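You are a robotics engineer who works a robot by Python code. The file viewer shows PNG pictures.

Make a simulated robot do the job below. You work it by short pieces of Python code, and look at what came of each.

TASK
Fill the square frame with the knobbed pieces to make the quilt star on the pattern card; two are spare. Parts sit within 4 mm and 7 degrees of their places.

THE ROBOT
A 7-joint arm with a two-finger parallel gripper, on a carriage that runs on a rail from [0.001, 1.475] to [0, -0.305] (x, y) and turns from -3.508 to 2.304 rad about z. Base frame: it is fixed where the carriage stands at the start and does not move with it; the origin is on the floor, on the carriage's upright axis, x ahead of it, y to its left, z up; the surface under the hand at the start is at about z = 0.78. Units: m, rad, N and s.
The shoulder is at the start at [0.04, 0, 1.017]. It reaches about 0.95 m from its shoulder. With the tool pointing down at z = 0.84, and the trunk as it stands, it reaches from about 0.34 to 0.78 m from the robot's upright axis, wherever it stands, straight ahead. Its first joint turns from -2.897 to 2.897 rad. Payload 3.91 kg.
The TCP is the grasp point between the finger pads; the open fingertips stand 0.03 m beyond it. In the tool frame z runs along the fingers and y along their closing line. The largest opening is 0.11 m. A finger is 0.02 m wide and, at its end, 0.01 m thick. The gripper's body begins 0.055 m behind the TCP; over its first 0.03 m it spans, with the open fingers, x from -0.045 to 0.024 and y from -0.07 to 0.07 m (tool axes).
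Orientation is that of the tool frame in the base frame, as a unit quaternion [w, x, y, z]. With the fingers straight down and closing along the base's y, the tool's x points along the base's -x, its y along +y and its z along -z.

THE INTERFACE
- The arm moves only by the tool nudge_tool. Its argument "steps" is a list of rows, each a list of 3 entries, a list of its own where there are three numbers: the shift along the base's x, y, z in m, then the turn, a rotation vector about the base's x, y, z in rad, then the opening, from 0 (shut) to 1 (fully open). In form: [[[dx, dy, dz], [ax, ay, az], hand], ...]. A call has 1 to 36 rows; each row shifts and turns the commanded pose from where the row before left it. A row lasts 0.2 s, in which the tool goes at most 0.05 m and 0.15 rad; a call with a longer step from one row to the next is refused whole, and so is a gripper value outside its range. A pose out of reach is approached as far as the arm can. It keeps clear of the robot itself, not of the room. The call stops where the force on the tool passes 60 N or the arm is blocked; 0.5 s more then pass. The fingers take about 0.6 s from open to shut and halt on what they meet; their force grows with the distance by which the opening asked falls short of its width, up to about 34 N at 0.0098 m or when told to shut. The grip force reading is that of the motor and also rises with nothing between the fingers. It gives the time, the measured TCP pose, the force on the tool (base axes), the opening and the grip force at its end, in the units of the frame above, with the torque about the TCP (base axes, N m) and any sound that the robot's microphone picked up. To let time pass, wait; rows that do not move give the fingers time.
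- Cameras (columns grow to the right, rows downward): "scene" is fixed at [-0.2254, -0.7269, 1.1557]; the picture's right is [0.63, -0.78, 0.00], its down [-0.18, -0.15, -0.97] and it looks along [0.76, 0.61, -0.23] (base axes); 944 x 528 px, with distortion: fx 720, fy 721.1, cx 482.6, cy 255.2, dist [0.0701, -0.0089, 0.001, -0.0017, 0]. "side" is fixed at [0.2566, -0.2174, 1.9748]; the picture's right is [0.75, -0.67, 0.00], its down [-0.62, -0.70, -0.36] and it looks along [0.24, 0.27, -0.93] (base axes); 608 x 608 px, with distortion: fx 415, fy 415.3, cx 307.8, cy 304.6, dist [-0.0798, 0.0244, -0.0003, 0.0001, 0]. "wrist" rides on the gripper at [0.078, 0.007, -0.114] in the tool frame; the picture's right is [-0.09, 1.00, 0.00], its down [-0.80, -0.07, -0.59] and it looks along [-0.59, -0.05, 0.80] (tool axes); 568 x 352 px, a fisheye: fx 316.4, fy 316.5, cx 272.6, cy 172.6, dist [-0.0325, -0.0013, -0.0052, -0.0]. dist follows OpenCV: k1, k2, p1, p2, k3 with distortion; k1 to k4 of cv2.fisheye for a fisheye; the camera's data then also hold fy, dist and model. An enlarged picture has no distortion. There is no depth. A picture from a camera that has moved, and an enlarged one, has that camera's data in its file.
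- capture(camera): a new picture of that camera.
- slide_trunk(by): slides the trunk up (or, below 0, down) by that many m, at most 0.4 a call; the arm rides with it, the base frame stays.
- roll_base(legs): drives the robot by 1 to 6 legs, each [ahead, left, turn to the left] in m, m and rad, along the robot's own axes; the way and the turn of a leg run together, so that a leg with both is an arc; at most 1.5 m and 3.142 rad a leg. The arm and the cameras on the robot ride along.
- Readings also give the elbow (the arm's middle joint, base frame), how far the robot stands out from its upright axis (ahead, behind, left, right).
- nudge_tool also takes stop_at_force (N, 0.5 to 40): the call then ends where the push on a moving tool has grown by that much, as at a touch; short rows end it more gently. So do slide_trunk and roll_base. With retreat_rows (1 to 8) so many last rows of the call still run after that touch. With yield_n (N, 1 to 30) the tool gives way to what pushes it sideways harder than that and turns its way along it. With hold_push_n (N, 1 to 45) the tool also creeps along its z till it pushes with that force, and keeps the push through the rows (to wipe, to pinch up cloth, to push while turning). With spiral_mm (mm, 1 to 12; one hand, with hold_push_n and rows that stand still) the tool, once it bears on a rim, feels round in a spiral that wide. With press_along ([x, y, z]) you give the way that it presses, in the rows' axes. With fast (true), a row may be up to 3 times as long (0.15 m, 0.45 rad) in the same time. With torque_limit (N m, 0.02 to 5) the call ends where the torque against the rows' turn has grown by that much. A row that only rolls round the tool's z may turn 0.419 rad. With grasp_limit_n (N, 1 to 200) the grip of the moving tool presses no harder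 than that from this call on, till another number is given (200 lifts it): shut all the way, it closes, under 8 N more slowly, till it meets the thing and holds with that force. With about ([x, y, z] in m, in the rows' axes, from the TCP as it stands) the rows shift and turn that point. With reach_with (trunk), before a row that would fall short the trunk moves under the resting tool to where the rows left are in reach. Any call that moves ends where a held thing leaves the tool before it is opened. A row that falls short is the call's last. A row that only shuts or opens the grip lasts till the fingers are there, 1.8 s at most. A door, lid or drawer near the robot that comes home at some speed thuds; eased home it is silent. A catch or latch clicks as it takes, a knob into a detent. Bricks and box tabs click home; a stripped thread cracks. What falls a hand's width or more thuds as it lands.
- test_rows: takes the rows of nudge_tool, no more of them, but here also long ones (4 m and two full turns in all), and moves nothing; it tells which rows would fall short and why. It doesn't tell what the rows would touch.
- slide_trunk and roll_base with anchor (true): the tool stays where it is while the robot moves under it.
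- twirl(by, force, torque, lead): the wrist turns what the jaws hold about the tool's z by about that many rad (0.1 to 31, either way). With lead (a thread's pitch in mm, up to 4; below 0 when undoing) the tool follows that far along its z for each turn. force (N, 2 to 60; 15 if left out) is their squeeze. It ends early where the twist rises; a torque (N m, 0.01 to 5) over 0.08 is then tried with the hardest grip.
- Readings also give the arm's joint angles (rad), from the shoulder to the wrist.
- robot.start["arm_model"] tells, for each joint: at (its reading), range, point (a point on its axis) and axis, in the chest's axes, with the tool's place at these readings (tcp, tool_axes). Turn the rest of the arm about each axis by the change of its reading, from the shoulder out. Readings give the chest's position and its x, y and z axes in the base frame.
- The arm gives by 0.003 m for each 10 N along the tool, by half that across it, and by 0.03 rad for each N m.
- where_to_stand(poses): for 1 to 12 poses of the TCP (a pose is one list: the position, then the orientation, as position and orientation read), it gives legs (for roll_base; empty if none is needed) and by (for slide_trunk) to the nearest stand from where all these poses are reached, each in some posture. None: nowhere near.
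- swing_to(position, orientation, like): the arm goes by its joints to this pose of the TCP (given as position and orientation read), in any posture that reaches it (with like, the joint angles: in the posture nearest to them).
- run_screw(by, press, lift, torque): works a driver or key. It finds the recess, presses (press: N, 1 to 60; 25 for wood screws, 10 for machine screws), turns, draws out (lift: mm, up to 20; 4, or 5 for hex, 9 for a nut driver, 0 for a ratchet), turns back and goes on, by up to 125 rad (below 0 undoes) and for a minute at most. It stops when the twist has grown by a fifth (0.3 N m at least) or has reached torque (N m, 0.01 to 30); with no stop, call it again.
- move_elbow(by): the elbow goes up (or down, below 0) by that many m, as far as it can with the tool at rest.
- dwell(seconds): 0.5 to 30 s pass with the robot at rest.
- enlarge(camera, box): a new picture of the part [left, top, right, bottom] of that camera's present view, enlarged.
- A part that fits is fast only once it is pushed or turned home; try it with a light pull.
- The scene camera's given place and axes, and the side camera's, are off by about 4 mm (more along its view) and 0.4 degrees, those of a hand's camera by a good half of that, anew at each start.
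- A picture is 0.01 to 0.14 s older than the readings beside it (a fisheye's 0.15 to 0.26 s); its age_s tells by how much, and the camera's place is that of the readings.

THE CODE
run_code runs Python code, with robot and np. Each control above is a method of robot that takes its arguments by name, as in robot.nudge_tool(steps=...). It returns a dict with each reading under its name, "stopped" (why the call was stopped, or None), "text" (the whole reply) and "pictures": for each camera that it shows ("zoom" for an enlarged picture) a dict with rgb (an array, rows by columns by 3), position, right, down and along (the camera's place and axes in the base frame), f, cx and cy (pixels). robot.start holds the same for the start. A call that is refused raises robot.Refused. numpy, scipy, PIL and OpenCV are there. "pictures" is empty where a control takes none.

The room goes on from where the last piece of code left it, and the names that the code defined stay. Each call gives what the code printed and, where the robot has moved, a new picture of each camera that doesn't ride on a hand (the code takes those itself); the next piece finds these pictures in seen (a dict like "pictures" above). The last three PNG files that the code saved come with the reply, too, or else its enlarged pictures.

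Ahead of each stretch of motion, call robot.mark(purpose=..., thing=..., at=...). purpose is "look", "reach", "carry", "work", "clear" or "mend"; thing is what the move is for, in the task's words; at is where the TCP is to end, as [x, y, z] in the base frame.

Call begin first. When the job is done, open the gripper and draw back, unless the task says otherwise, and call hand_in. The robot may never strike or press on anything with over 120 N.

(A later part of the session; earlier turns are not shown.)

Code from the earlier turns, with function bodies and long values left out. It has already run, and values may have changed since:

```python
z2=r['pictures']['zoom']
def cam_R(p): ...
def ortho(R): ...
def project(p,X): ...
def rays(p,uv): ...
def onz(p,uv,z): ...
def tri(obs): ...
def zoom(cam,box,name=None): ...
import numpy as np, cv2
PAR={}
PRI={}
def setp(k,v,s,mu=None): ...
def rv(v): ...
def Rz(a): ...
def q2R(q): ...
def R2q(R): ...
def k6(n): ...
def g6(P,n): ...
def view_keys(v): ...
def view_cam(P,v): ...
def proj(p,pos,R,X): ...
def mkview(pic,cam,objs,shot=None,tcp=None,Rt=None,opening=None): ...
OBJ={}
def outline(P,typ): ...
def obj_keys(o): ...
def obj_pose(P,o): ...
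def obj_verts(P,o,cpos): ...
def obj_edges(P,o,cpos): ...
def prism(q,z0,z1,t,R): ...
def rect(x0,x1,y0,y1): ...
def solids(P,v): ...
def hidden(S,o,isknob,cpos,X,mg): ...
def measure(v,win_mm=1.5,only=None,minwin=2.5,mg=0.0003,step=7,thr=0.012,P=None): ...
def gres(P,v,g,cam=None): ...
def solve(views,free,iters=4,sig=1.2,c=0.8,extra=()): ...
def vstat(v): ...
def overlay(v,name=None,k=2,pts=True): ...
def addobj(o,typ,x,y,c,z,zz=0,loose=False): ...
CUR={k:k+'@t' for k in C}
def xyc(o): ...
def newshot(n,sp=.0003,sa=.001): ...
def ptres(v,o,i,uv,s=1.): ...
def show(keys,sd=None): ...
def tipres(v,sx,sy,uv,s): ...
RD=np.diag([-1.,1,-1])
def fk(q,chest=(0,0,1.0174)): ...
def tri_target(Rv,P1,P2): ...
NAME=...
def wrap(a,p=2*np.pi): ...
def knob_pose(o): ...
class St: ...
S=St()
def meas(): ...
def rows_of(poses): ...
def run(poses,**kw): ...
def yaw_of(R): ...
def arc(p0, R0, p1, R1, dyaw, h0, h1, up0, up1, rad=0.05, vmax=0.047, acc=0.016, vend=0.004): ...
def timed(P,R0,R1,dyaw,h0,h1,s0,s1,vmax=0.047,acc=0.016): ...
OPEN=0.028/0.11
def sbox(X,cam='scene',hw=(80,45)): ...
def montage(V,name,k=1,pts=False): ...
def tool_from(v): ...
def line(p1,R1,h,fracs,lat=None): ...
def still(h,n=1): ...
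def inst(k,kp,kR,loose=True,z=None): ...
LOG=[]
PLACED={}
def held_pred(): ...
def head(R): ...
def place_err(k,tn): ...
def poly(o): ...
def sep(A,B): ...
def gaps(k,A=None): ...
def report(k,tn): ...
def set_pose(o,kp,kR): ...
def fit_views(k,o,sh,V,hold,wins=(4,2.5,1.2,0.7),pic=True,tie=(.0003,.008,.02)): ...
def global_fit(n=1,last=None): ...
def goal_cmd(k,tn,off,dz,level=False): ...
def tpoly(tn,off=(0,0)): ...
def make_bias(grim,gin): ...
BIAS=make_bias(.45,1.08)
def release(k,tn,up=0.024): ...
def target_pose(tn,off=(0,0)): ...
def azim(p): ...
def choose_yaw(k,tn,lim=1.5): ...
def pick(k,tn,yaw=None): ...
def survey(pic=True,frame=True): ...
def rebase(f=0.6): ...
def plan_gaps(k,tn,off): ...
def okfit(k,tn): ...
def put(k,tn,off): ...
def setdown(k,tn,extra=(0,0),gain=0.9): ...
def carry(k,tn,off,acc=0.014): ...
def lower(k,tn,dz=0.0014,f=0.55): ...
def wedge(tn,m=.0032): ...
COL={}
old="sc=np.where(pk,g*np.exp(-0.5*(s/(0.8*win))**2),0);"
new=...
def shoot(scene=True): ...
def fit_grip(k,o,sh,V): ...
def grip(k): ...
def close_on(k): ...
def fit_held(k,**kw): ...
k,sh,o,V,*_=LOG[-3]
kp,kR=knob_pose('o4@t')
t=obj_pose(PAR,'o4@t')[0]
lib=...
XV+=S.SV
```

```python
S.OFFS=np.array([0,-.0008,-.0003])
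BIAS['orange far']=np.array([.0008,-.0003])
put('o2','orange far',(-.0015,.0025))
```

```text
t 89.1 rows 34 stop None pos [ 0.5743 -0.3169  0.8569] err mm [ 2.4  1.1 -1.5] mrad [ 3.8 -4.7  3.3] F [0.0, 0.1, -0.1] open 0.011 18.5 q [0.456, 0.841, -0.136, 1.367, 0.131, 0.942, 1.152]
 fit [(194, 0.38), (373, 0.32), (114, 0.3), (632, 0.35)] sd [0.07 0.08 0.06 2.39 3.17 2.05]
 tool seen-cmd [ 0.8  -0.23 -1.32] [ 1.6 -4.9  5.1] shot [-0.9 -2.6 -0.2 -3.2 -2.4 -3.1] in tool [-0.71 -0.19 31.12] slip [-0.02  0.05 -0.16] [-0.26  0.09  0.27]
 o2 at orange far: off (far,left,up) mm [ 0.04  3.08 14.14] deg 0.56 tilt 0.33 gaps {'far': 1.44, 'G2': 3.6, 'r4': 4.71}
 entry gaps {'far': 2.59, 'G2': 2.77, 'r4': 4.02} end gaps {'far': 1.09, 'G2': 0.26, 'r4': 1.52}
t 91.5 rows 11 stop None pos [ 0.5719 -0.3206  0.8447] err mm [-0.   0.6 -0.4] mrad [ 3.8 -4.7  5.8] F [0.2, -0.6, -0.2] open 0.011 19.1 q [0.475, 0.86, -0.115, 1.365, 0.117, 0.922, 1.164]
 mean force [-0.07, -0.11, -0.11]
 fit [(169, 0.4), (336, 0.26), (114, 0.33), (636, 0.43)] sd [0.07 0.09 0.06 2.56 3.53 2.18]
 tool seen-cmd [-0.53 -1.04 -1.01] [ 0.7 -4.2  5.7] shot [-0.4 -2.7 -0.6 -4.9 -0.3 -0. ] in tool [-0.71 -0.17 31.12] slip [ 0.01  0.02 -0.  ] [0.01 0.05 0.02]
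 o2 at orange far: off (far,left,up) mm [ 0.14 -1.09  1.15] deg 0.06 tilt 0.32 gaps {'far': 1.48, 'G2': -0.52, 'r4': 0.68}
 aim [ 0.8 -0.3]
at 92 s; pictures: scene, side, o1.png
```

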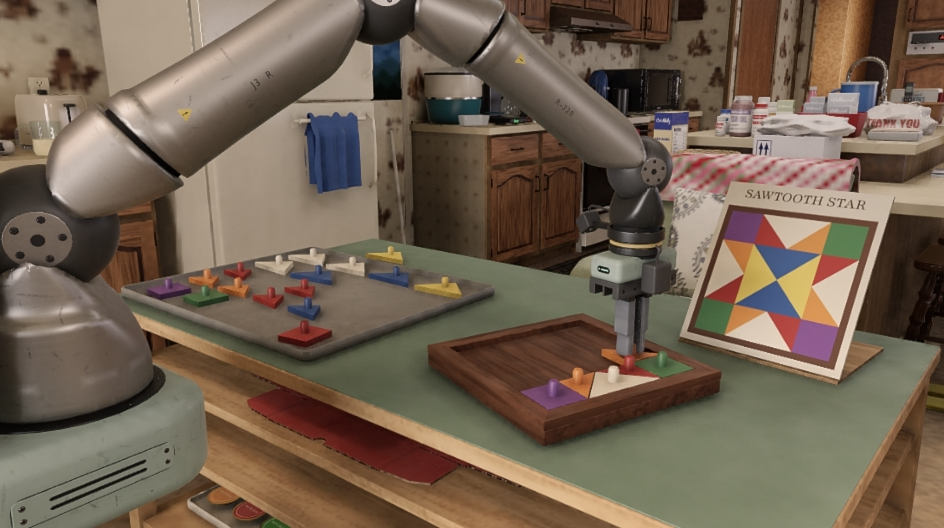

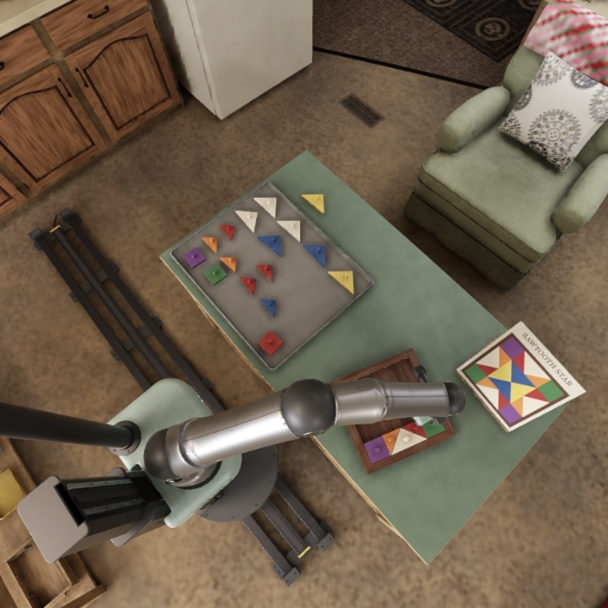

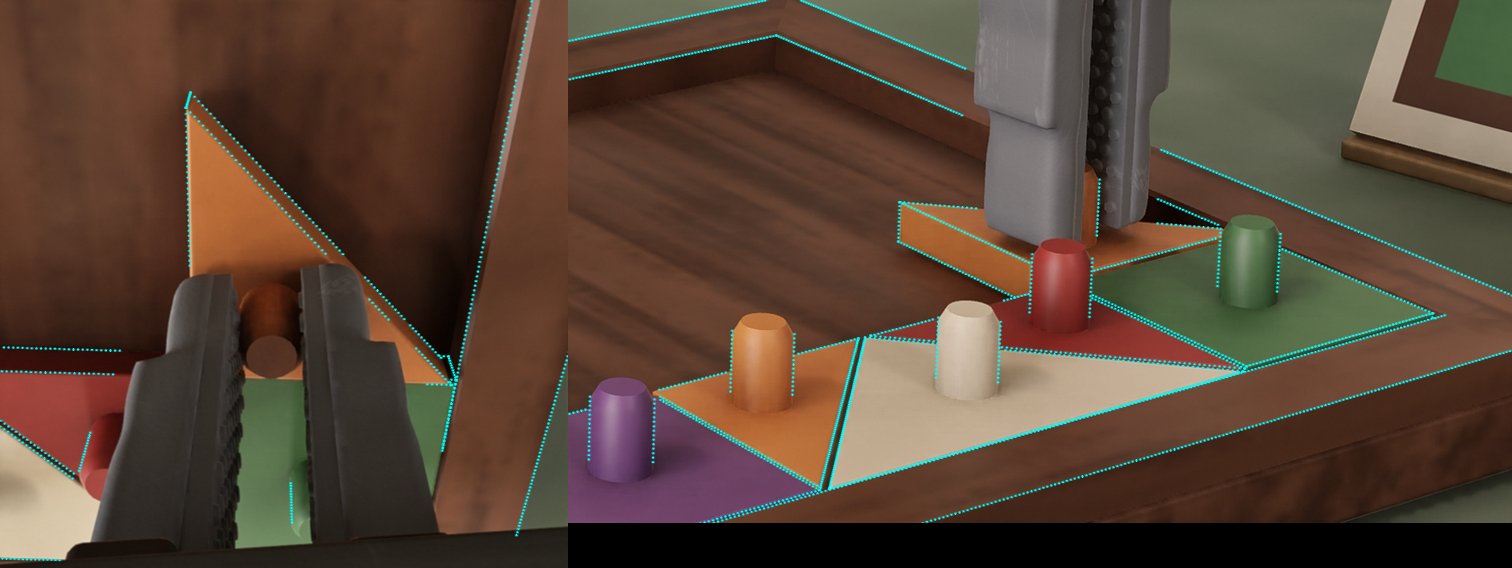

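```python
BIAS['orange far']=np.array([.0008,-.0007])
setdown('o2','orange far',gain=.7)
S.OFFS=np.array([-.0003,-.001,-.0005])
lower.__defaults__=(0.0013,0.7)
pick('r2','red near'); survey()
put('r2','red near',(.0015,.0022))
```

```text
t 92.2 rows 3 stop None pos [ 0.5732 -0.3212  0.844 ] err mm [ 0.7 -0.1 -0.3] mrad [ 3.8 -4.7  5.8] F [0.6, -0.4, 1.0] open 0.011 18.7 q [0.473, 0.862, -0.115, 1.365, 0.117, 0.918, 1.164]
 fit [(166, 0.42), (339, 0.24), (114, 0.3), (649, 0.44)] sd [0.07 0.09 0.06 2.58 3.59 2.19]
 tool seen-cmd [-0.13 -0.49 -1.27] [-0.4 -3.5  5.4] shot [-0.7 -3.2 -0.7 -3.5  0.7 -2.1] in tool [-0.73 -0.19 31.23] slip [-0.03 -0.02  0.11] [ 0.06 -0.02 -0.02]
 o2 at orange far: off (far,left,up) mm [ 0.76 -0.23 -0.07] deg 0.02 tilt 0.23 gaps {'far': 0.87, 'G2': 0.31, 'r4': 1.54}
t 93.6 rows 4 stop None pos [ 0.5727 -0.3207  0.8681] err mm [ 0.2  0.4 -0.2] mrad [ 2.2 -5.9  5.8] F [-0.3, -0.3, 1.1] open 0.0283 0.1 q [0.469, 0.827, -0.12, 1.358, 0.115, 0.96, 1.166]
pick r2 yaw 6 turn on the way 109 turn in carry -65
t 98.3 rows 22 stop None pos [0.5394 0.3013 0.8281] err mm [ 1.1  1.6 -1.7] mrad [-2.2  3.9 -2.7] F [-0.3, 0.0, 0.6] open 0.0283 0.1 q [-0.319, 0.827, 0.333, 1.538, -0.33, 0.84, 0.674]
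 before grip: knob in tool [ 1.6 -1.1 30.2] [(124, 1.78), (165, 0.61), (237, 0.78)]
t 99.8 rows 1 stop None pos [0.5394 0.3013 0.8281] err mm [ 1.1  1.6 -1.7] mrad [-2.2  3.9 -2.7] F [-0.9, 0.0, 0.0] open 0.0113 15.8 q [-0.319, 0.827, 0.333, 1.536, -0.33, 0.84, 0.674]
 gripped [(120, 1.1), (159, 0.55), (237, 0.63), (849, 0.45)] seen-cmd [ 1.89  1.46 -1.83] in tool [ 1.75  0.12 30.18] moved [0.07 1.31 0.  ] -0.32
survey [0.27, 0.3, 0.26, 0.36, 0.23, 0.25, 0.19, 0.44] frame moved [-0.02 -0.06  0.51] seat-floor 0.93
 G2 at green FR: off (far,left,up) mm [ 0.79 -0.26  0.  ] deg -0.04 tilt 0.0 gaps {'far': 0.37, 'right': 0.9, 'W4': 2.31, 'r4': 1.01, 'o2': 1.12}
 o2 at orange far: off (far,left,up) mm [ 0.77 -0.06  0.  ] deg 0.05 tilt 0.0 gaps {'far': 0.85, 'G2': 1.12, 'r4': 1.75}
t 105.3 rows 25 stop None pos [ 0.4405 -0.2735  0.8566] err mm [ 0.6 -0.6 -0.9] mrad [5.5 1.5 5.1] F [-0.1, -0.1, -0.2] open 0.0113 16.8 q [0.611, 0.555, 0.016, 1.92, -0.009, 0.67, 0.433]
 fit [(164, 0.22), (181, 0.31), (83, 0.4), (559, 0.47)] sd [0.08 0.09 0.09 4.14 2.81 1.6 ]
 tool seen-cmd [ 0.17 -0.1  -0.94] [ 3.7 -0.1  4.4] shot [-0.4 -2.5  0.3 -1.5 -1.3 -0.9] in tool [ 1.73  0.1  30.16] slip [-0.02 -0.02 -0.02] [ 0.2  -0.08  0.14]
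 r2 at red near: off (far,left,up) mm [ 0.7   2.81 14.59] deg 0.39 tilt 0.46 gaps {'near': 2.45, 'P2': 4.07, 'o4': 4.32}
 entry gaps {'near': 2.49, 'P2': 3.28, 'o4': 3.17} end gaps {'near': 0.99, 'P2': 1.07, 'o4': 1.23}
t 108.0 rows 11 stop None pos [ 0.439  -0.2743  0.8423] err mm [ 1.4  0.5 -1.6] mrad [3.7 2.5 3. ] F [0.4, -0.2, -0.4] open 0.0113 16.5 q [0.614, 0.581, 0.012, 1.923, -0.007, 0.639, 0.433]
 mean force [0.24, 0.37, -0.12]
 fit [(167, 0.4), (184, 0.29), (67, 0.36), (461, 0.31)] sd [0.08 0.07 0.09 4.07 3.21 1.69]
 tool seen-cmd [ 0.73 -0.43 -1.6 ] [ 3.3 -0.4  3.7] shot [ 0.7 -1.4 -1.2 -2.2 -1.3 -0.3] in tool [ 1.73  0.01 30.13] slip [ 0.   -0.09 -0.02] [ 0.13 -0.02 -0.02]
 r2 at red near: off (far,left,up) mm [-0.21  0.04  0.35] deg -0.06 tilt 0.6 gaps {'near': 1.42, 'P2': 1.59, 'o4': 1.42}
 aim [-0.9  -0.47]
at 108 s; pictures: scene, side, o2.png, o1.png
```

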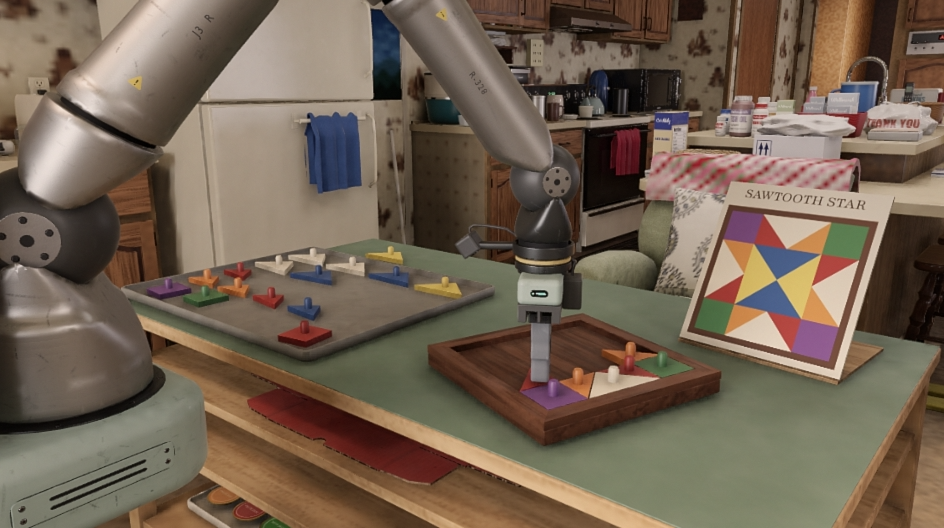

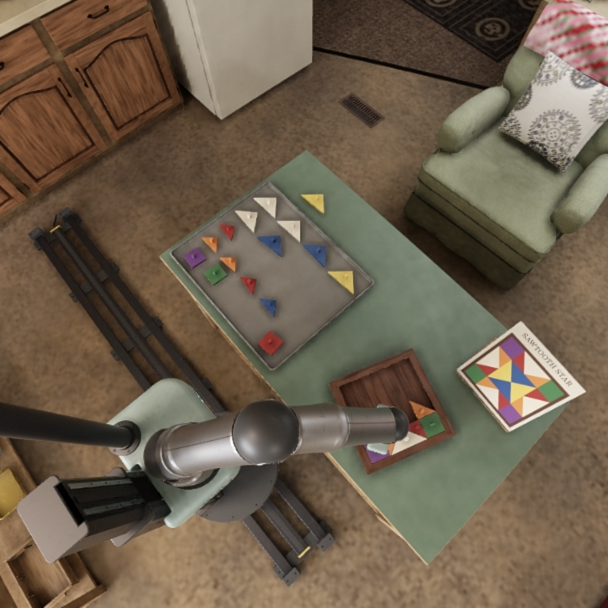

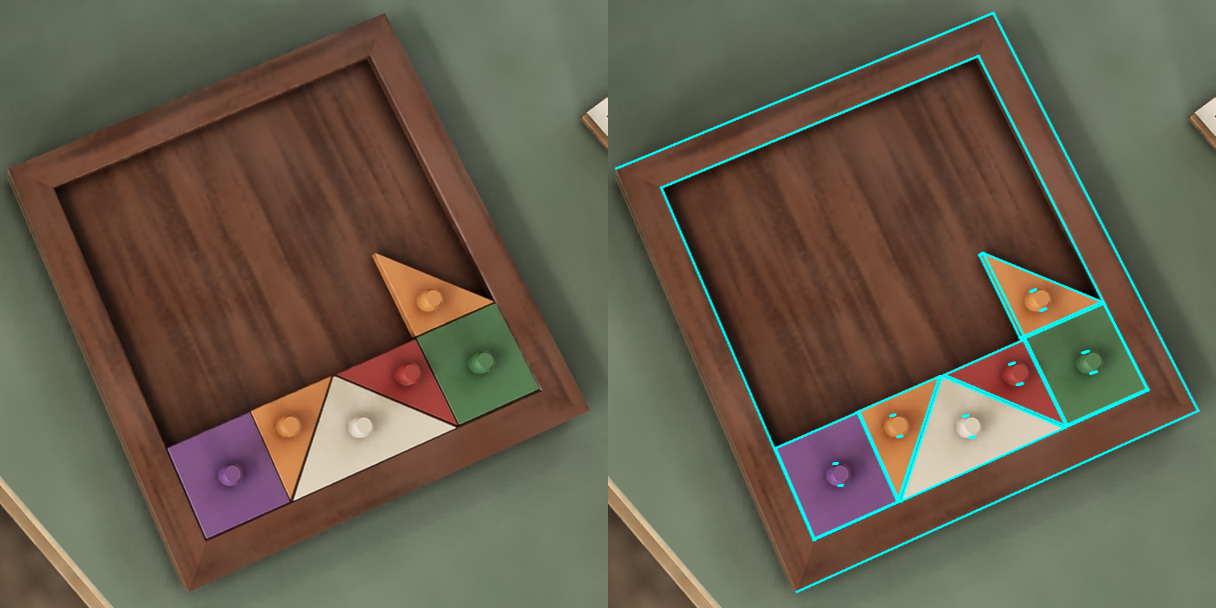

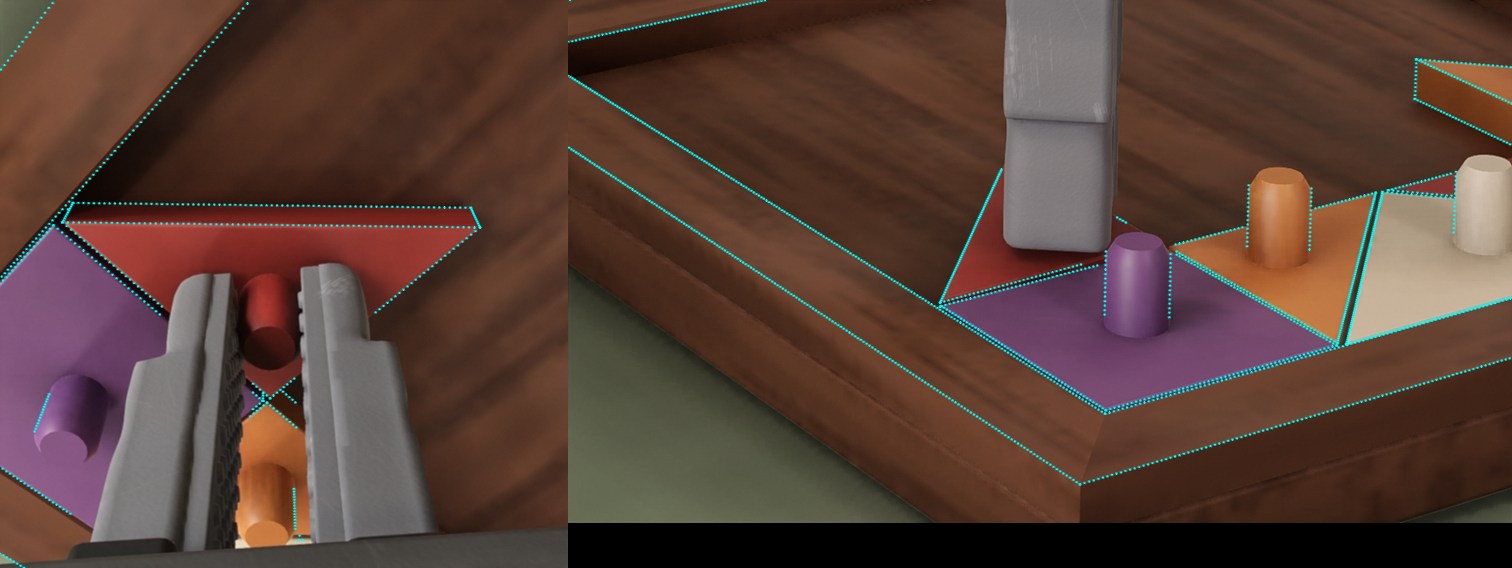

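```python
GZ=0.0327
def pick(k,tn,yaw=None):
    y,dy,d=choose_yaw(k,tn)
    if yaw is not None: dy+=yaw-y; y=yaw
    S.d=d; kp,kR=knob_pose(CUR[k]); g=kp+[0,0,GZ]; R1=Rz(y)@RD; gc=g-[.0005,0,0]
    print('pick',k,'yaw',round(np.degrees(y)),'turn on the way',round(np.degrees(dy)),'turn in carry',round(np.degrees(d)))
    poses=arc(S.cp,S.cR,gc+[0,0,.004],R1,dy,OPEN,OPEN,0.005,0.032,rad=0.035,acc=0.014)[:-1]
    z=poses[-1][0][2]-gc[2]; poses+=[(gc+[0,0,z*f],R1,OPEN) for f in (.4,.1,0,0)]
    tx=robot.test_rows(steps=rows_of(poses))['text']; assert tx.startswith('every row'),tx
    robot.mark(purpose='reach',thing=NAME[k[0]],at=[float(x) for x in g])
    r=run(poses); assert not r['stopped']
    grip(k)
setdown('r2','red near',gain=.7)
S.OFFS=np.array([0,-.0008,-.0008])
BIAS['yellow right']=np.array([.0009,-.0007]); BIAS['yellow left']=np.array([.0009,.0007])
pick('Y1','yellow right'); survey()
put('Y1','yellow right',(-.0007,.0025))
```

```text
t 109.7 rows 6 stop None pos [ 0.4363 -0.2759  0.8438] err mm [-0.7 -0.9 -0. ] mrad [ 4.5 -0.2  5.7] F [-0.4, -0.1, -1.1] open 0.0113 16.5 q [0.616, 0.579, 0.01, 1.923, -0.007, 0.641, 0.429]
 fit [(169, 0.33), (180, 0.27), (66, 0.31), (467, 0.29)] sd [0.08 0.07 0.09 4.02 3.11 1.69]
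 tool seen-cmd [ 0.67 -0.61 -0.97] [-0.7 -1.3  3.9] shot [-0.1 -0.1 -0.1 -2.  -1.2  0.9] in tool [ 1.74  0.   30.14] slip [ 0.01 -0.01  0.  ] [ 0.04 -0.04 -0.01]
 r2 at red near: off (far,left,up) mm [-0.63 -0.61  0.92] deg -0.06 tilt 0.68 gaps {'near': 0.99, 'P2': 0.94, 'o4': 0.95}
t 111.2 rows 4 stop None pos [ 0.4368 -0.2765  0.8661] err mm [-0.2 -1.5 -1.7] mrad [2.7 0.8 3. ] F [0.9, 0.6, -0.3] open 0.0282 0.1 q [0.616, 0.536, 0.009, 1.918, -0.005, 0.691, 0.426]
pick Y1 yaw -58 turn on the way 1 turn in carry 66
t 114.9 rows 18 stop None pos [0.7027 0.1126 0.8304] err mm [ 0.9 -0.9 -0.1] mrad [ 1.2  6.2 -2.7] F [-0.6, -0.6, 0.1] open 0.0282 0.0 q [-0.141, 1.025, 0.058, 1.075, -0.054, 1.049, 1.211]
 before grip: knob in tool [ 0.8 -0.9 32.1] [(60, 0.14), (31, 0.18), (46, 0.16)]
t 115.8 rows 1 stop None pos [0.7027 0.1125 0.8304] err mm [ 0.9 -1.  -0.1] mrad [ 1.2  6.2 -2.7] F [0.3, 0.0, -1.2] open 0.0114 18.6 q [-0.141, 1.023, 0.058, 1.077, -0.056, 1.049, 1.211]
 gripped [(55, 0.1), (28, 0.07), (45, 0.12), (331, 0.5)] seen-cmd [ 2.03 -0.2  -0.9 ] in tool [ 0.95  0.15 31.8 ] moved [0.99 0.65 0.  ] -0.18
survey [0.28, 0.29, 0.24, 0.36, 0.22, 0.25, 0.23, 0.47] frame moved [-0.02 -0.06  0.51] seat-floor 0.92
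 r2 at red near: off (far,left,up) mm [-0.6  -0.77  0.  ] deg -0.05 tilt 0.0 gaps {'near': 1.03, 'P2': 0.83, 'o4': 0.91}
t 120.3 rows 22 stop None pos [ 0.5096 -0.2892  0.8577] err mm [ 1.1 -0.1 -1.7] mrad [-0.6  8.   0.2] F [-1.3, 0.5, -1.1] open 0.0114 18.7 q [0.738, 0.696, 0.26, 1.667, -0.234, 0.812, -0.52]
 fit [(259, 0.26), (475, 0.23), (171, 0.29), (761, 0.34)] sd [0.08 0.07 0.08 3.34 2.11 1.99]
 tool seen-cmd [ 0.62 -0.56 -0.92] [ 0.9  2.9 -1.5] shot [ 0.7 -0.2 -0.1  1.9 -2.8 -0.3] in tool [ 0.99  0.16 31.76] slip [ 0.05  0.01 -0.04] [-0.07 -0.04 -0.02]
 Y1 at yellow right: off (far,left,up) mm [ 0.55  2.22 14.92] deg -0.11 tilt 0.36 gaps {'G2': 3.08, 'P2': 3.83, 'W4': 4.08, 'r4': 3.72, 'o4': 3.5, 'o2': 1.63, 'r2': 2.48}
 entry gaps {'G2': 3.03, 'P2': 3.57, 'W4': 3.92, 'r4': 3.66, 'o4': 3.24, 'o2': 2.26, 'r2': 2.48} end gaps {'G2': 1.61, 'P2': 3.18, 'W4': 1.42, 'r4': 1.16, 'o4': 0.75, 'o2': 1.56, 'r2': 3.18}
t 122.7 rows 11 stop None pos [ 0.5085 -0.2923  0.8457] err mm [ 0.2 -0.5 -0. ] mrad [-2.3  3.8  6.3] F [0.0, -0.5, 0.0] open 0.0114 18.8 q [0.74, 0.721, 0.255, 1.669, -0.243, 0.785, -0.529]
 mean force [0.18, -0.13, -0.42]
 fit [(249, 0.4), (440, 0.32), (162, 0.36), (782, 0.4)] sd [0.08 0.06 0.09 3.53 2.74 2.19]
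 tool seen-cmd [-0.39 -0.63 -1.54] [0.3 2.9 4.6] shot [ 0.8 -0.3 -1.   0.4 -3.8 -0.1] in tool [ 0.96  0.17 31.77] slip [-0.04  0.01  0.01] [-0.05  0.05 -0.01]
 Y1 at yellow right: off (far,left,up) mm [ 0.36 -0.81  0.59] deg 0.34 tilt 0.26 gaps {'G2': 1.7, 'P2': 2.47, 'W4': 1.05, 'r4': 0.95, 'o4': 0.05, 'o2': 1.65, 'r2': 2.47}
 aim [ 0.9 -0.7]
at 123 s; pictures: scene, side, o2.png, o1.png
```

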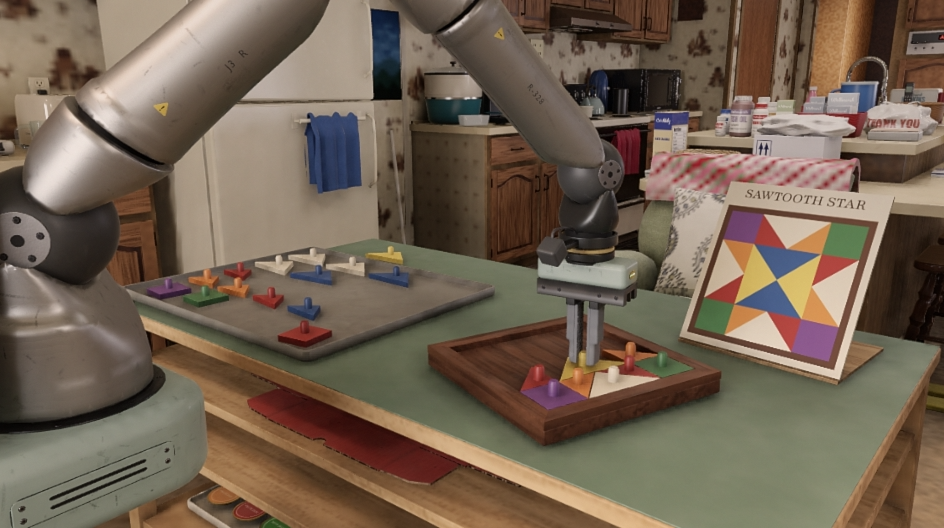

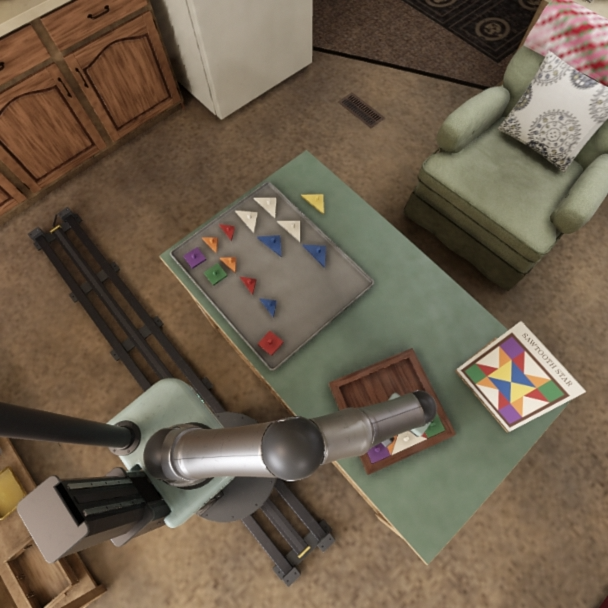

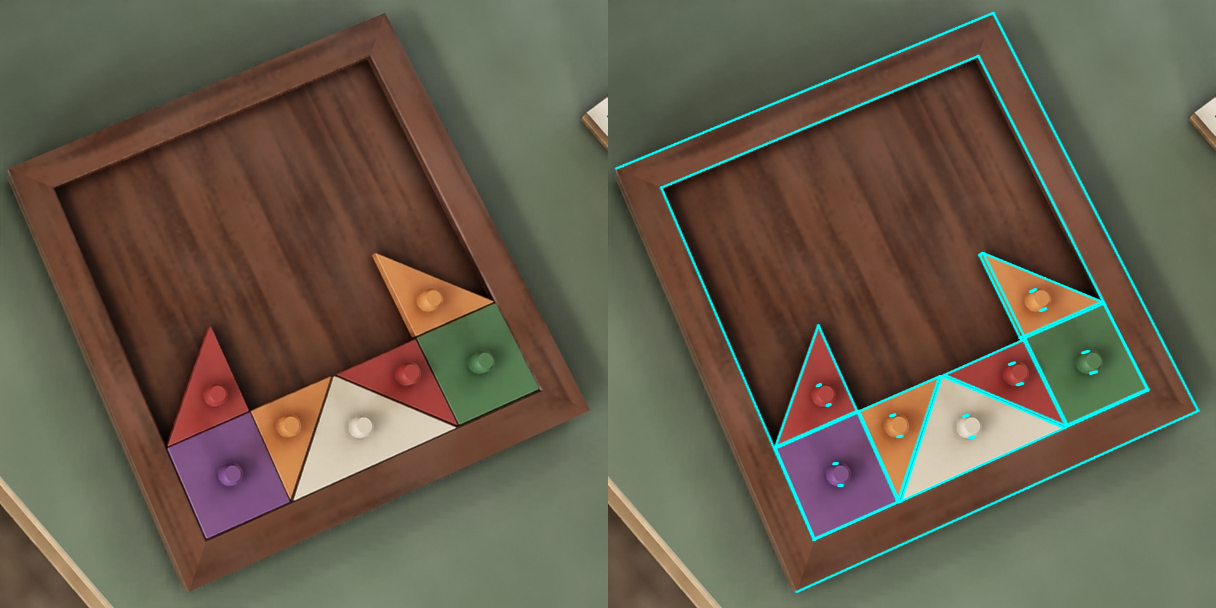

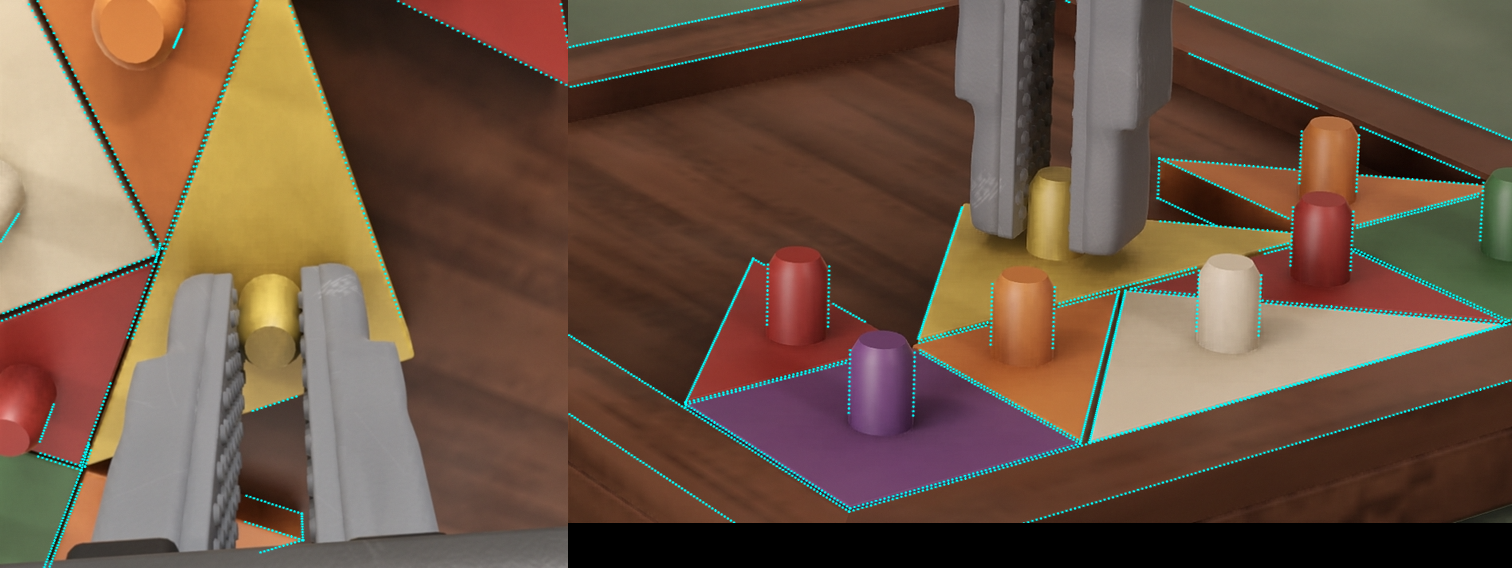

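```python
setdown('Y1','yellow right',gain=.7)
pick('P1','purple FL'); survey(pic=False)
put('P1','purple FL',(-.002,-.002))
```

```text
t 123.4 rows 3 stop None pos [ 0.5094 -0.2932  0.8438] err mm [ 0.7 -1.4 -1.6] mrad [-2.4  5.8  4.4] F [0.9, -0.3, -0.4] open 0.0114 19.5 q [0.737, 0.724, 0.253, 1.663, -0.241, 0.787, -0.52]
 fit [(240, 0.38), (434, 0.36), (157, 0.45), (772, 0.42)] sd [0.1  0.08 0.11 3.74 3.45 3.04]
 tool seen-cmd [-0.75 -0.52 -1.36] [0.5 1.7 2.2] shot [-1.4 -0.2 -0.3  0.8 -3.6 -2.1] in tool [ 0.89 -0.   31.83] slip [-0.07 -0.17  0.06] [-0.42  0.11  0.27]
 Y1 at yellow right: off (far,left,up) mm [ 0.53 -0.84  0.42] deg 0.13 tilt 0.43 gaps {'G2': 1.62, 'P2': 2.55, 'W4': 1.01, 'r4': 0.87, 'o4': 0.22, 'o2': 1.73, 'r2': 2.55}
t 124.8 rows 4 stop None pos [ 0.5086 -0.2931  0.868 ] err mm [-0.1 -1.3 -1.4] mrad [-2.4  5.8  4.4] F [-0.7, -1.2, -0.8] open 0.0283 0.1 q [0.745, 0.684, 0.262, 1.66, -0.227, 0.833, -0.532]
pick P1 yaw 8 turn on the way 0 turn in carry -15
t 130.0 rows 25 stop None pos [0.3933 0.4908 0.8302] err mm [ 0.4  0.8 -0.3] mrad [-2.3  3.9  8.5] F [-0.2, 0.0, 0.4] open 0.0283 0.2 q [-0.7, 0.878, 0.384, 1.447, -0.375, 0.894, 1.051]
 before grip: knob in tool [ 0.1 -0.6 32.6] [(150, 0.58), (353, 0.54), (69, 0.49)]
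t 131.3 rows 1 stop None pos [0.3932 0.4909 0.8302] err mm [ 0.3  0.9 -0.3] mrad [-0.3  4.   0.4] F [0.2, -0.5, -0.6] open 0.0113 15.6 q [-0.702, 0.878, 0.382, 1.447, -0.374, 0.894, 1.056]
 gripped [(125, 0.28), (343, 0.59), (50, 0.32), (454, 0.48)] seen-cmd [ 0.7   0.52 -0.23] in tool [-0.09 -0.14 32.47] moved [0.09 0.41 0.  ] 0.0
survey [0.27, 0.26, 0.25, 0.29, 0.23, 0.26, 0.23, 0.44] frame moved [-0.02 -0.06  0.53] seat-floor 0.91
 Y1 at yellow right: off (far,left,up) mm [ 1.86 -0.41  0.  ] deg -0.1 tilt 0.0 gaps {'G2': 0.44, 'P2': 3.77, 'W4': 1.45, 'r4': 1.1, 'o4': 1.08, 'o2': 0.71, 'r2': 3.78}
t 137.3 rows 29 stop None pos [ 0.622  -0.2113  0.8596] err mm [ 0.7 -0.  -0.5] mrad [0.2 4.  5.7] F [-0.1, -0.1, 0.0] open 0.0112 20.5 q [0.494, 0.845, 0.239, 1.368, -0.22, 0.956, -0.098]
 fit [(153, 0.26), (344, 0.26), (102, 0.4), (404, 0.32)] sd [0.09 0.07 0.07 2.45 2.56 2.5 ]
 tool seen-cmd [ 0.92 -0.41 -1.02] [3.4 2.1 7. ] shot [ 1.6 -1.2  0.5  2.8 -1.8 -0. ] in tool [ 0.05 -0.14 31.98] slip [ 0.14  0.   -0.49] [ 0.25 -0.01  0.05]
 P1 at purple FL: off (far,left,up) mm [-0.95 -0.72 15.27] deg 0.45 tilt 0.45 gaps {'far': 1.91, 'left': 1.69}
 entry gaps {'far': 2.64, 'left': 2.64} end gaps {'far': 0.64, 'left': 0.64}
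t 139.7 rows 11 stop None pos [ 0.6245 -0.2092  0.8457] err mm [ 0.8  1.1 -0.2] mrad [0.2 4.  3.5] F [0.3, -0.5, -0.2] open 0.0112 20.6 q [0.501, 0.871, 0.255, 1.365, -0.243, 0.937, -0.073]
 mean force [-0.01, -0.03, 0.06]
 fit [(149, 0.32), (312, 0.34), (100, 0.27), (507, 0.33)] sd [0.08 0.07 0.06 2.21 2.47 2.48]
 tool seen-cmd [ 0.41 -0.41 -1.67] [0.4 1.3 5.2] shot [ 1.1 -0.9 -1.2  0.5 -0.9 -0.1] in tool [ 0.16 -0.05 31.7 ] slip [ 0.11  0.09 -0.28] [ 0.24  0.1  -0.06]
 P1 at purple FL: off (far,left,up) mm [0.52 0.83 0.78] deg -0.16 tilt 0.53 gaps {'far': 0.59, 'left': 0.28}
 aim [0.55 0.55]
at 140 s; pictures: scene, side, o1.png
```

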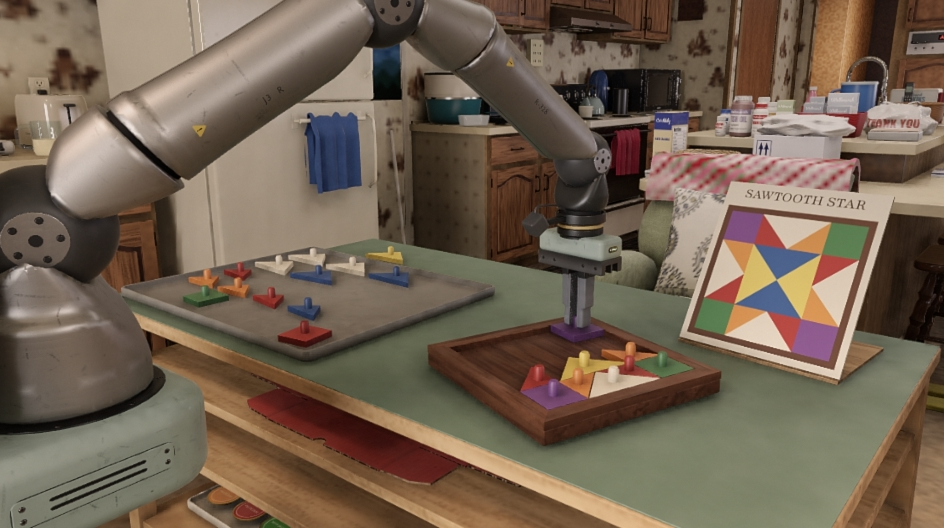

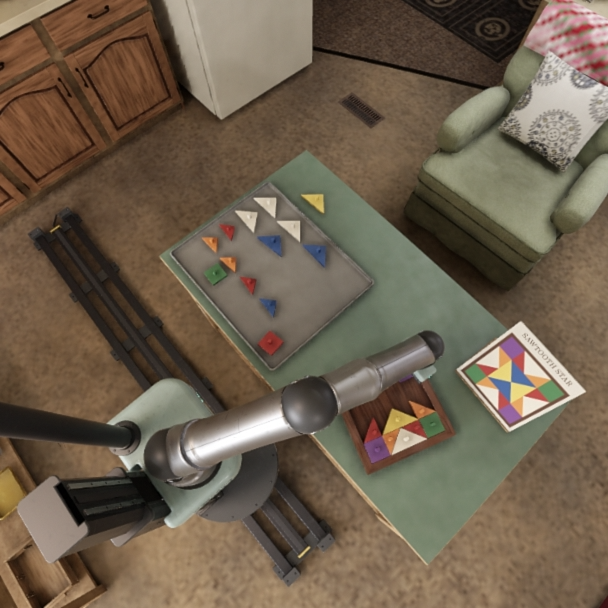

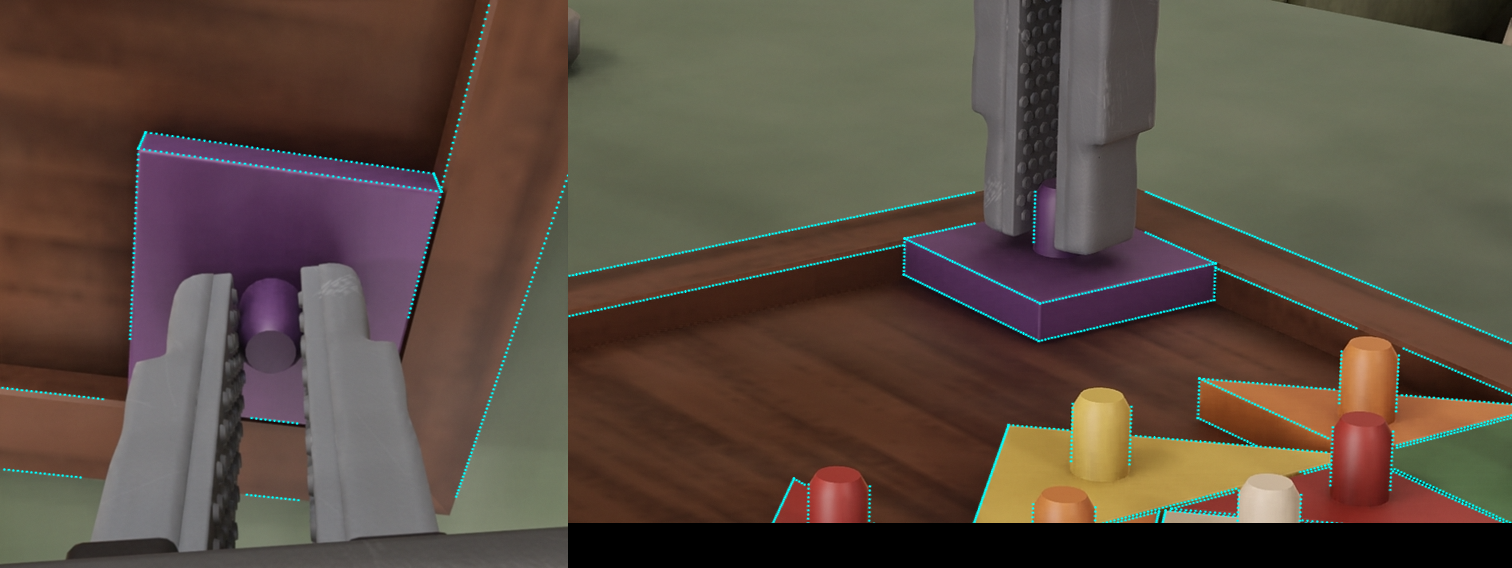

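```python
def setdown(k,tn,extra=(0,0),gain=0.65,up=0.024):
    e,a,tl=place_err(k,tn); assert e[2]<.0035 and tl<2,(e,tl)
    d=BIAS[tn]-e[:2]; assert np.abs(d).max()<.0025,d
    big=np.linalg.norm(d)>.0007 or abs(a)>np.radians(.7)
    if big or e[2]>.0009:
        p1,R1=goal_cmd(k,tn,e[:2]+(d*gain if big else 0)+np.array(extra),0.0003)
        if abs(a)<np.radians(.5): R1=S.cR
        poses=line(p1,R1,0,[.1,.3,.65,1],[.5,.9,1,1]) if big else line(p1,R1,0,[.5,1])
        run(poses+[poses[-1]]*(2 if big else 1))
        fit_held(k,wins=(2.5,1.2,.7),pic=False); report(k,tn)
    e=place_err(k,tn)[0]; assert e[2]<.0015 and np.abs(e[:2]-BIAS[tn]).max()<.0011
    release(k,tn,up)
setdown('P1','purple FL')
S.OFFS=np.array([.0002,-.0006,-.0011])
pick('G1','green NL'); survey(pic=False)
put('G1','green NL',(.002,-.002))
```

```text
t 141.2 rows 4 stop None pos [ 0.6262 -0.211   0.8692] err mm [ 2.5 -0.7 -0.7] mrad [0.2 4.  3.5] F [0.0, 0.1, -0.9] open 0.0278 0.0 q [0.503, 0.841, 0.26, 1.349, -0.232, 0.984, -0.08]
pick G1 yaw -2 turn on the way 5 turn in carry -16
t 145.7 rows 22 stop None pos [0.4067 0.3965 0.8287] err mm [-1.1 -1.5 -1.8] mrad [-4.   2.1  4.9] F [-0.7, -0.2, 0.5] open 0.0278 0.1 q [-0.579, 0.74, 0.335, 1.71, -0.332, 0.754, 1.11]
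 before grip: knob in tool [ 0.1  0.9 32.9] [(158, 0.7), (188, 0.69), (158, 0.58)]
t 146.7 rows 1 stop None pos [0.4067 0.3967 0.8289] err mm [-1.1 -1.3 -1.6] mrad [-2.   2.   4.9] F [-0.2, 0.1, 0.9] open 0.011 19.0 q [-0.579, 0.74, 0.335, 1.71, -0.332, 0.754, 1.11]
 gripped [(142, 0.59), (188, 0.73), (142, 0.73), (479, 0.57)] seen-cmd [ 0.68 -0.06 -0.67] in tool [-0.41 -0.26 32.04] moved [ 0.45 -0.54  0.  ] -0.01
survey [0.27, 0.27, 0.25, 0.29, 0.26, 0.27, 0.27, 0.47] frame moved [-0.01 -0.06  0.57] seat-floor 0.91
 P1 at purple FL: off (far,left,up) mm [0.46 0.82 0.  ] deg 0.01 tilt 0.0 gaps {'far': 0.71, 'left': 0.35}
t 151.8 rows 25 stop None pos [ 0.4671 -0.1567  0.8594] err mm [-1.1 -0.2 -0.5] mrad [ 0.6  4.  -0.6] F [-0.2, 0.4, -0.8] open 0.011 19.3 q [0.461, 0.504, 0.134, 2.014, -0.113, 0.632, 0.065]
 fit [(165, 0.47), (450, 0.44), (85, 0.41), (333, 0.32)] sd [0.08 0.07 0.06 2.06 2.44 2.69]
 tool seen-cmd [ 1.05 -0.67 -2.03] [1.1 2.8 0.3] shot [ 1.4 -1.5 -1.2  2.  -0.5 -1.7] in tool [ 0.2  -0.11 31.52] slip [ 0.61  0.16 -0.52] [-0.33 -0.03 -0.16]
 G1 at green NL: off (far,left,up) mm [ 1.56 -1.09 14.58] deg -0.15 tilt 0.09 gaps {'near': 2.67, 'left': 2.19}
 entry gaps {'near': 2.64, 'left': 2.64} end gaps {'near': 0.64, 'left': 0.64}
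t 154.2 rows 11 stop None pos [ 0.4683 -0.1549  0.8443] err mm [ 0.9 -0.6 -1.7] mrad [ 0.6  4.  -3.1] F [0.5, 0.0, 0.6] open 0.011 19.1 q [0.454, 0.531, 0.127, 2.023, -0.119, 0.599, 0.072]
 mean force [0.14, 0.19, -0.63]
 fit [(109, 0.56), (351, 0.55), (60, 0.3), (350, 0.34)] sd [0.1  0.07 0.06 2.06 2.55 2.96]
 tool seen-cmd [ 0.9  -1.5  -2.22] [-0.1  3.1 -1.3] shot [ 1.6 -0.1 -0.5  1.2 -0.4 -2. ] in tool [ 0.39 -0.09 31.23] slip [ 0.19  0.02 -0.29] [-0.05 -0.04 -0.06]
 G1 at green NL: off (far,left,up) mm [-0.02 -0.15  0.75] deg -0.15 tilt 0.15 gaps {'near': 1.08, 'left': 1.26}
 aim [-0.55  0.55]
at 154 s; pictures: scene, side, o1.png
```

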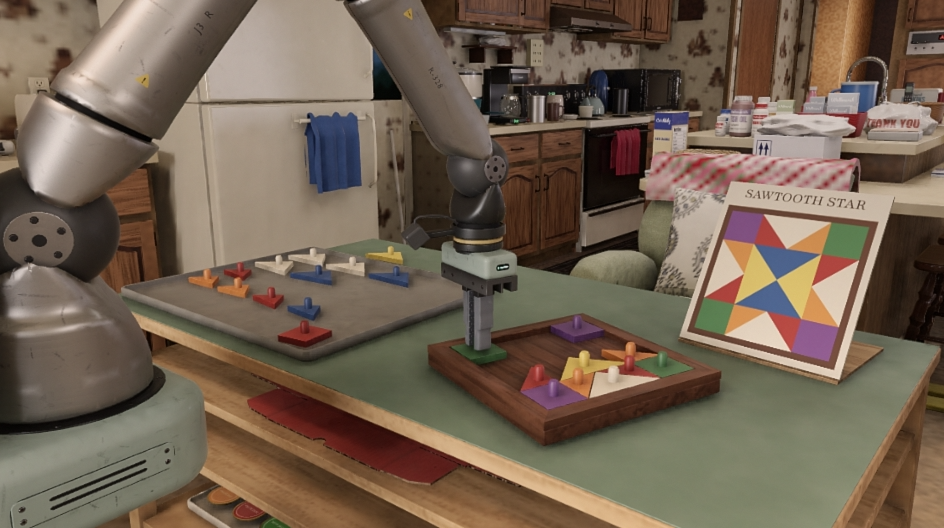

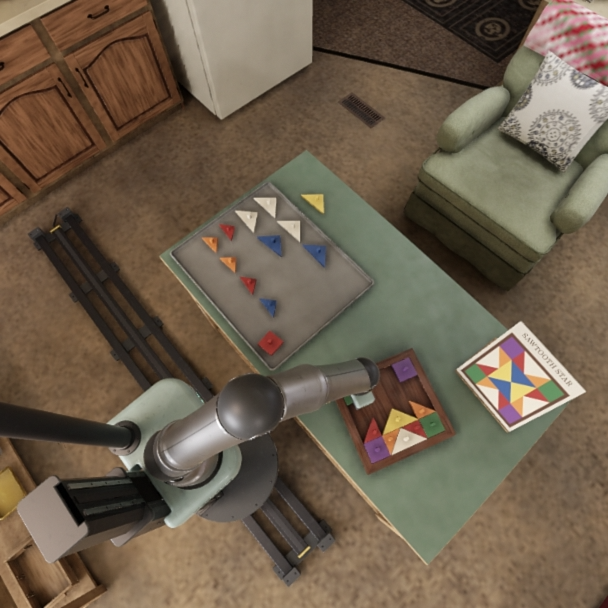

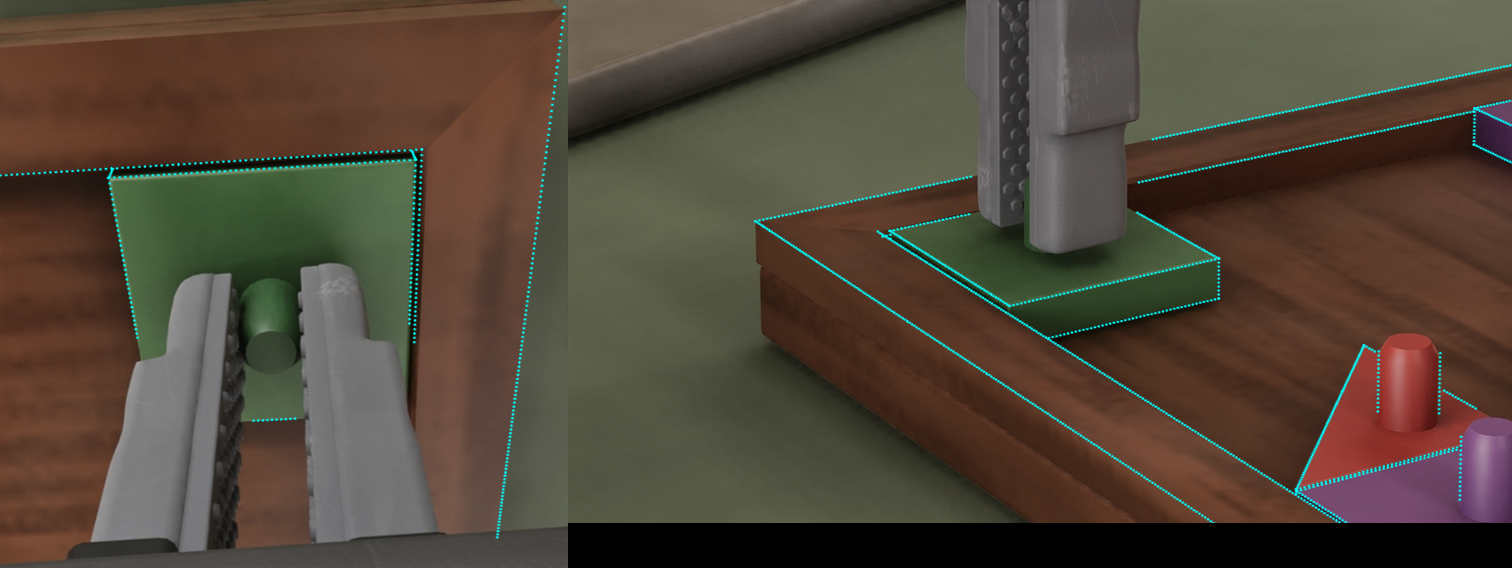

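```python
setdown('G1','green NL',gain=.9,up=0.045)
c0=np.array(S.r['chest position']); A0=np.array(S.r['chest axes']); p0=np.array(S.r['position'])
robot.mark(purpose='reach',thing=NAME['W'],at=[float(x) for x in knob_pose('W3@t')[0]+[0,0,GZ]])
r=robot.roll_base(legs=[[0,0.175,0]]); S.r=r; print(r['text'])
c1=np.array(r['chest position']); A1=np.array(r['chest axes']); dR=ortho(A1.T@A0)
S.cp=c1+dR@(S.cp-c0); S.cR=dR@S.cR; print(S.cp, r['position'])
```

```text
t 155.5 rows 6 stop None pos [ 0.4688 -0.1548  0.8433] err mm [ 1.6 -1.2 -2.2] mrad [ 0.6  3.9 -0.9] F [-0.8, -0.6, 0.6] open 0.011 19.5 q [0.45, 0.529, 0.127, 2.025, -0.119, 0.597, 0.073]
 fit [(109, 0.53), (348, 0.52), (60, 0.24), (347, 0.37)] sd [0.1  0.07 0.06 2.08 2.63 2.91]
 tool seen-cmd [ 1.35 -1.08 -1.85] [-2.1  4.3 -1.3] shot [ 1.2  0.2 -1.1 -1.4  1.2 -0.7] in tool [ 0.46 -0.09 31.1 ] slip [ 0.07 -0.01 -0.13] [0.09 0.02 0.02]
 G1 at green NL: off (far,left,up) mm [-0.3   0.95  0.8 ] deg -0.13 tilt 0.15 gaps {'near': 0.81, 'left': 0.17}
t 157.0 rows 4 stop None pos [ 0.4661 -0.1541  0.8896] err mm [-1.1 -0.5 -0.9] mrad [ 0.6  3.9 -0.9] F [0.1, 0.6, 0.1] open 0.028 0.1 q [0.49, 0.44, 0.173, 2.009, -0.117, 0.705, 0.072]
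time: 158.7
position: [0.4666, 0.0215, 0.8896]
orientation: [-0.002, 0.157, 0.988, 0.0]
force: [0.4, 0.2, 0.9]
ft_torque: [-0.03, 0.03, -0.02]
opening: 0.028
gripper_force: 0.1
joint angles: [0.49, 0.44, 0.173, 2.009, -0.117, 0.705, 0.07]
elbow: [0.2171, 0.0892, 1.343]
trunk travel left (down, up): [-0.462, 0.128]
robot x, y, heading: [-0.0003, 0.1736, 0.004]
stands out: [0.522, 0.209, 1.509, 0.691]
chest position: [-0.0005, 0.1753, 1.019]
chest axes: [[1.0, 0.0, 0.0], [0.0, 1.0, -0.0001], [0.0, 0.0001, 1.0]]
[0.4661 0.0208 0.8919] [0.4666, 0.0215, 0.8896]
at 159 s; pictures: scene, side, 406_zoom.png, 407_zoom.png, 408_zoom.png
```

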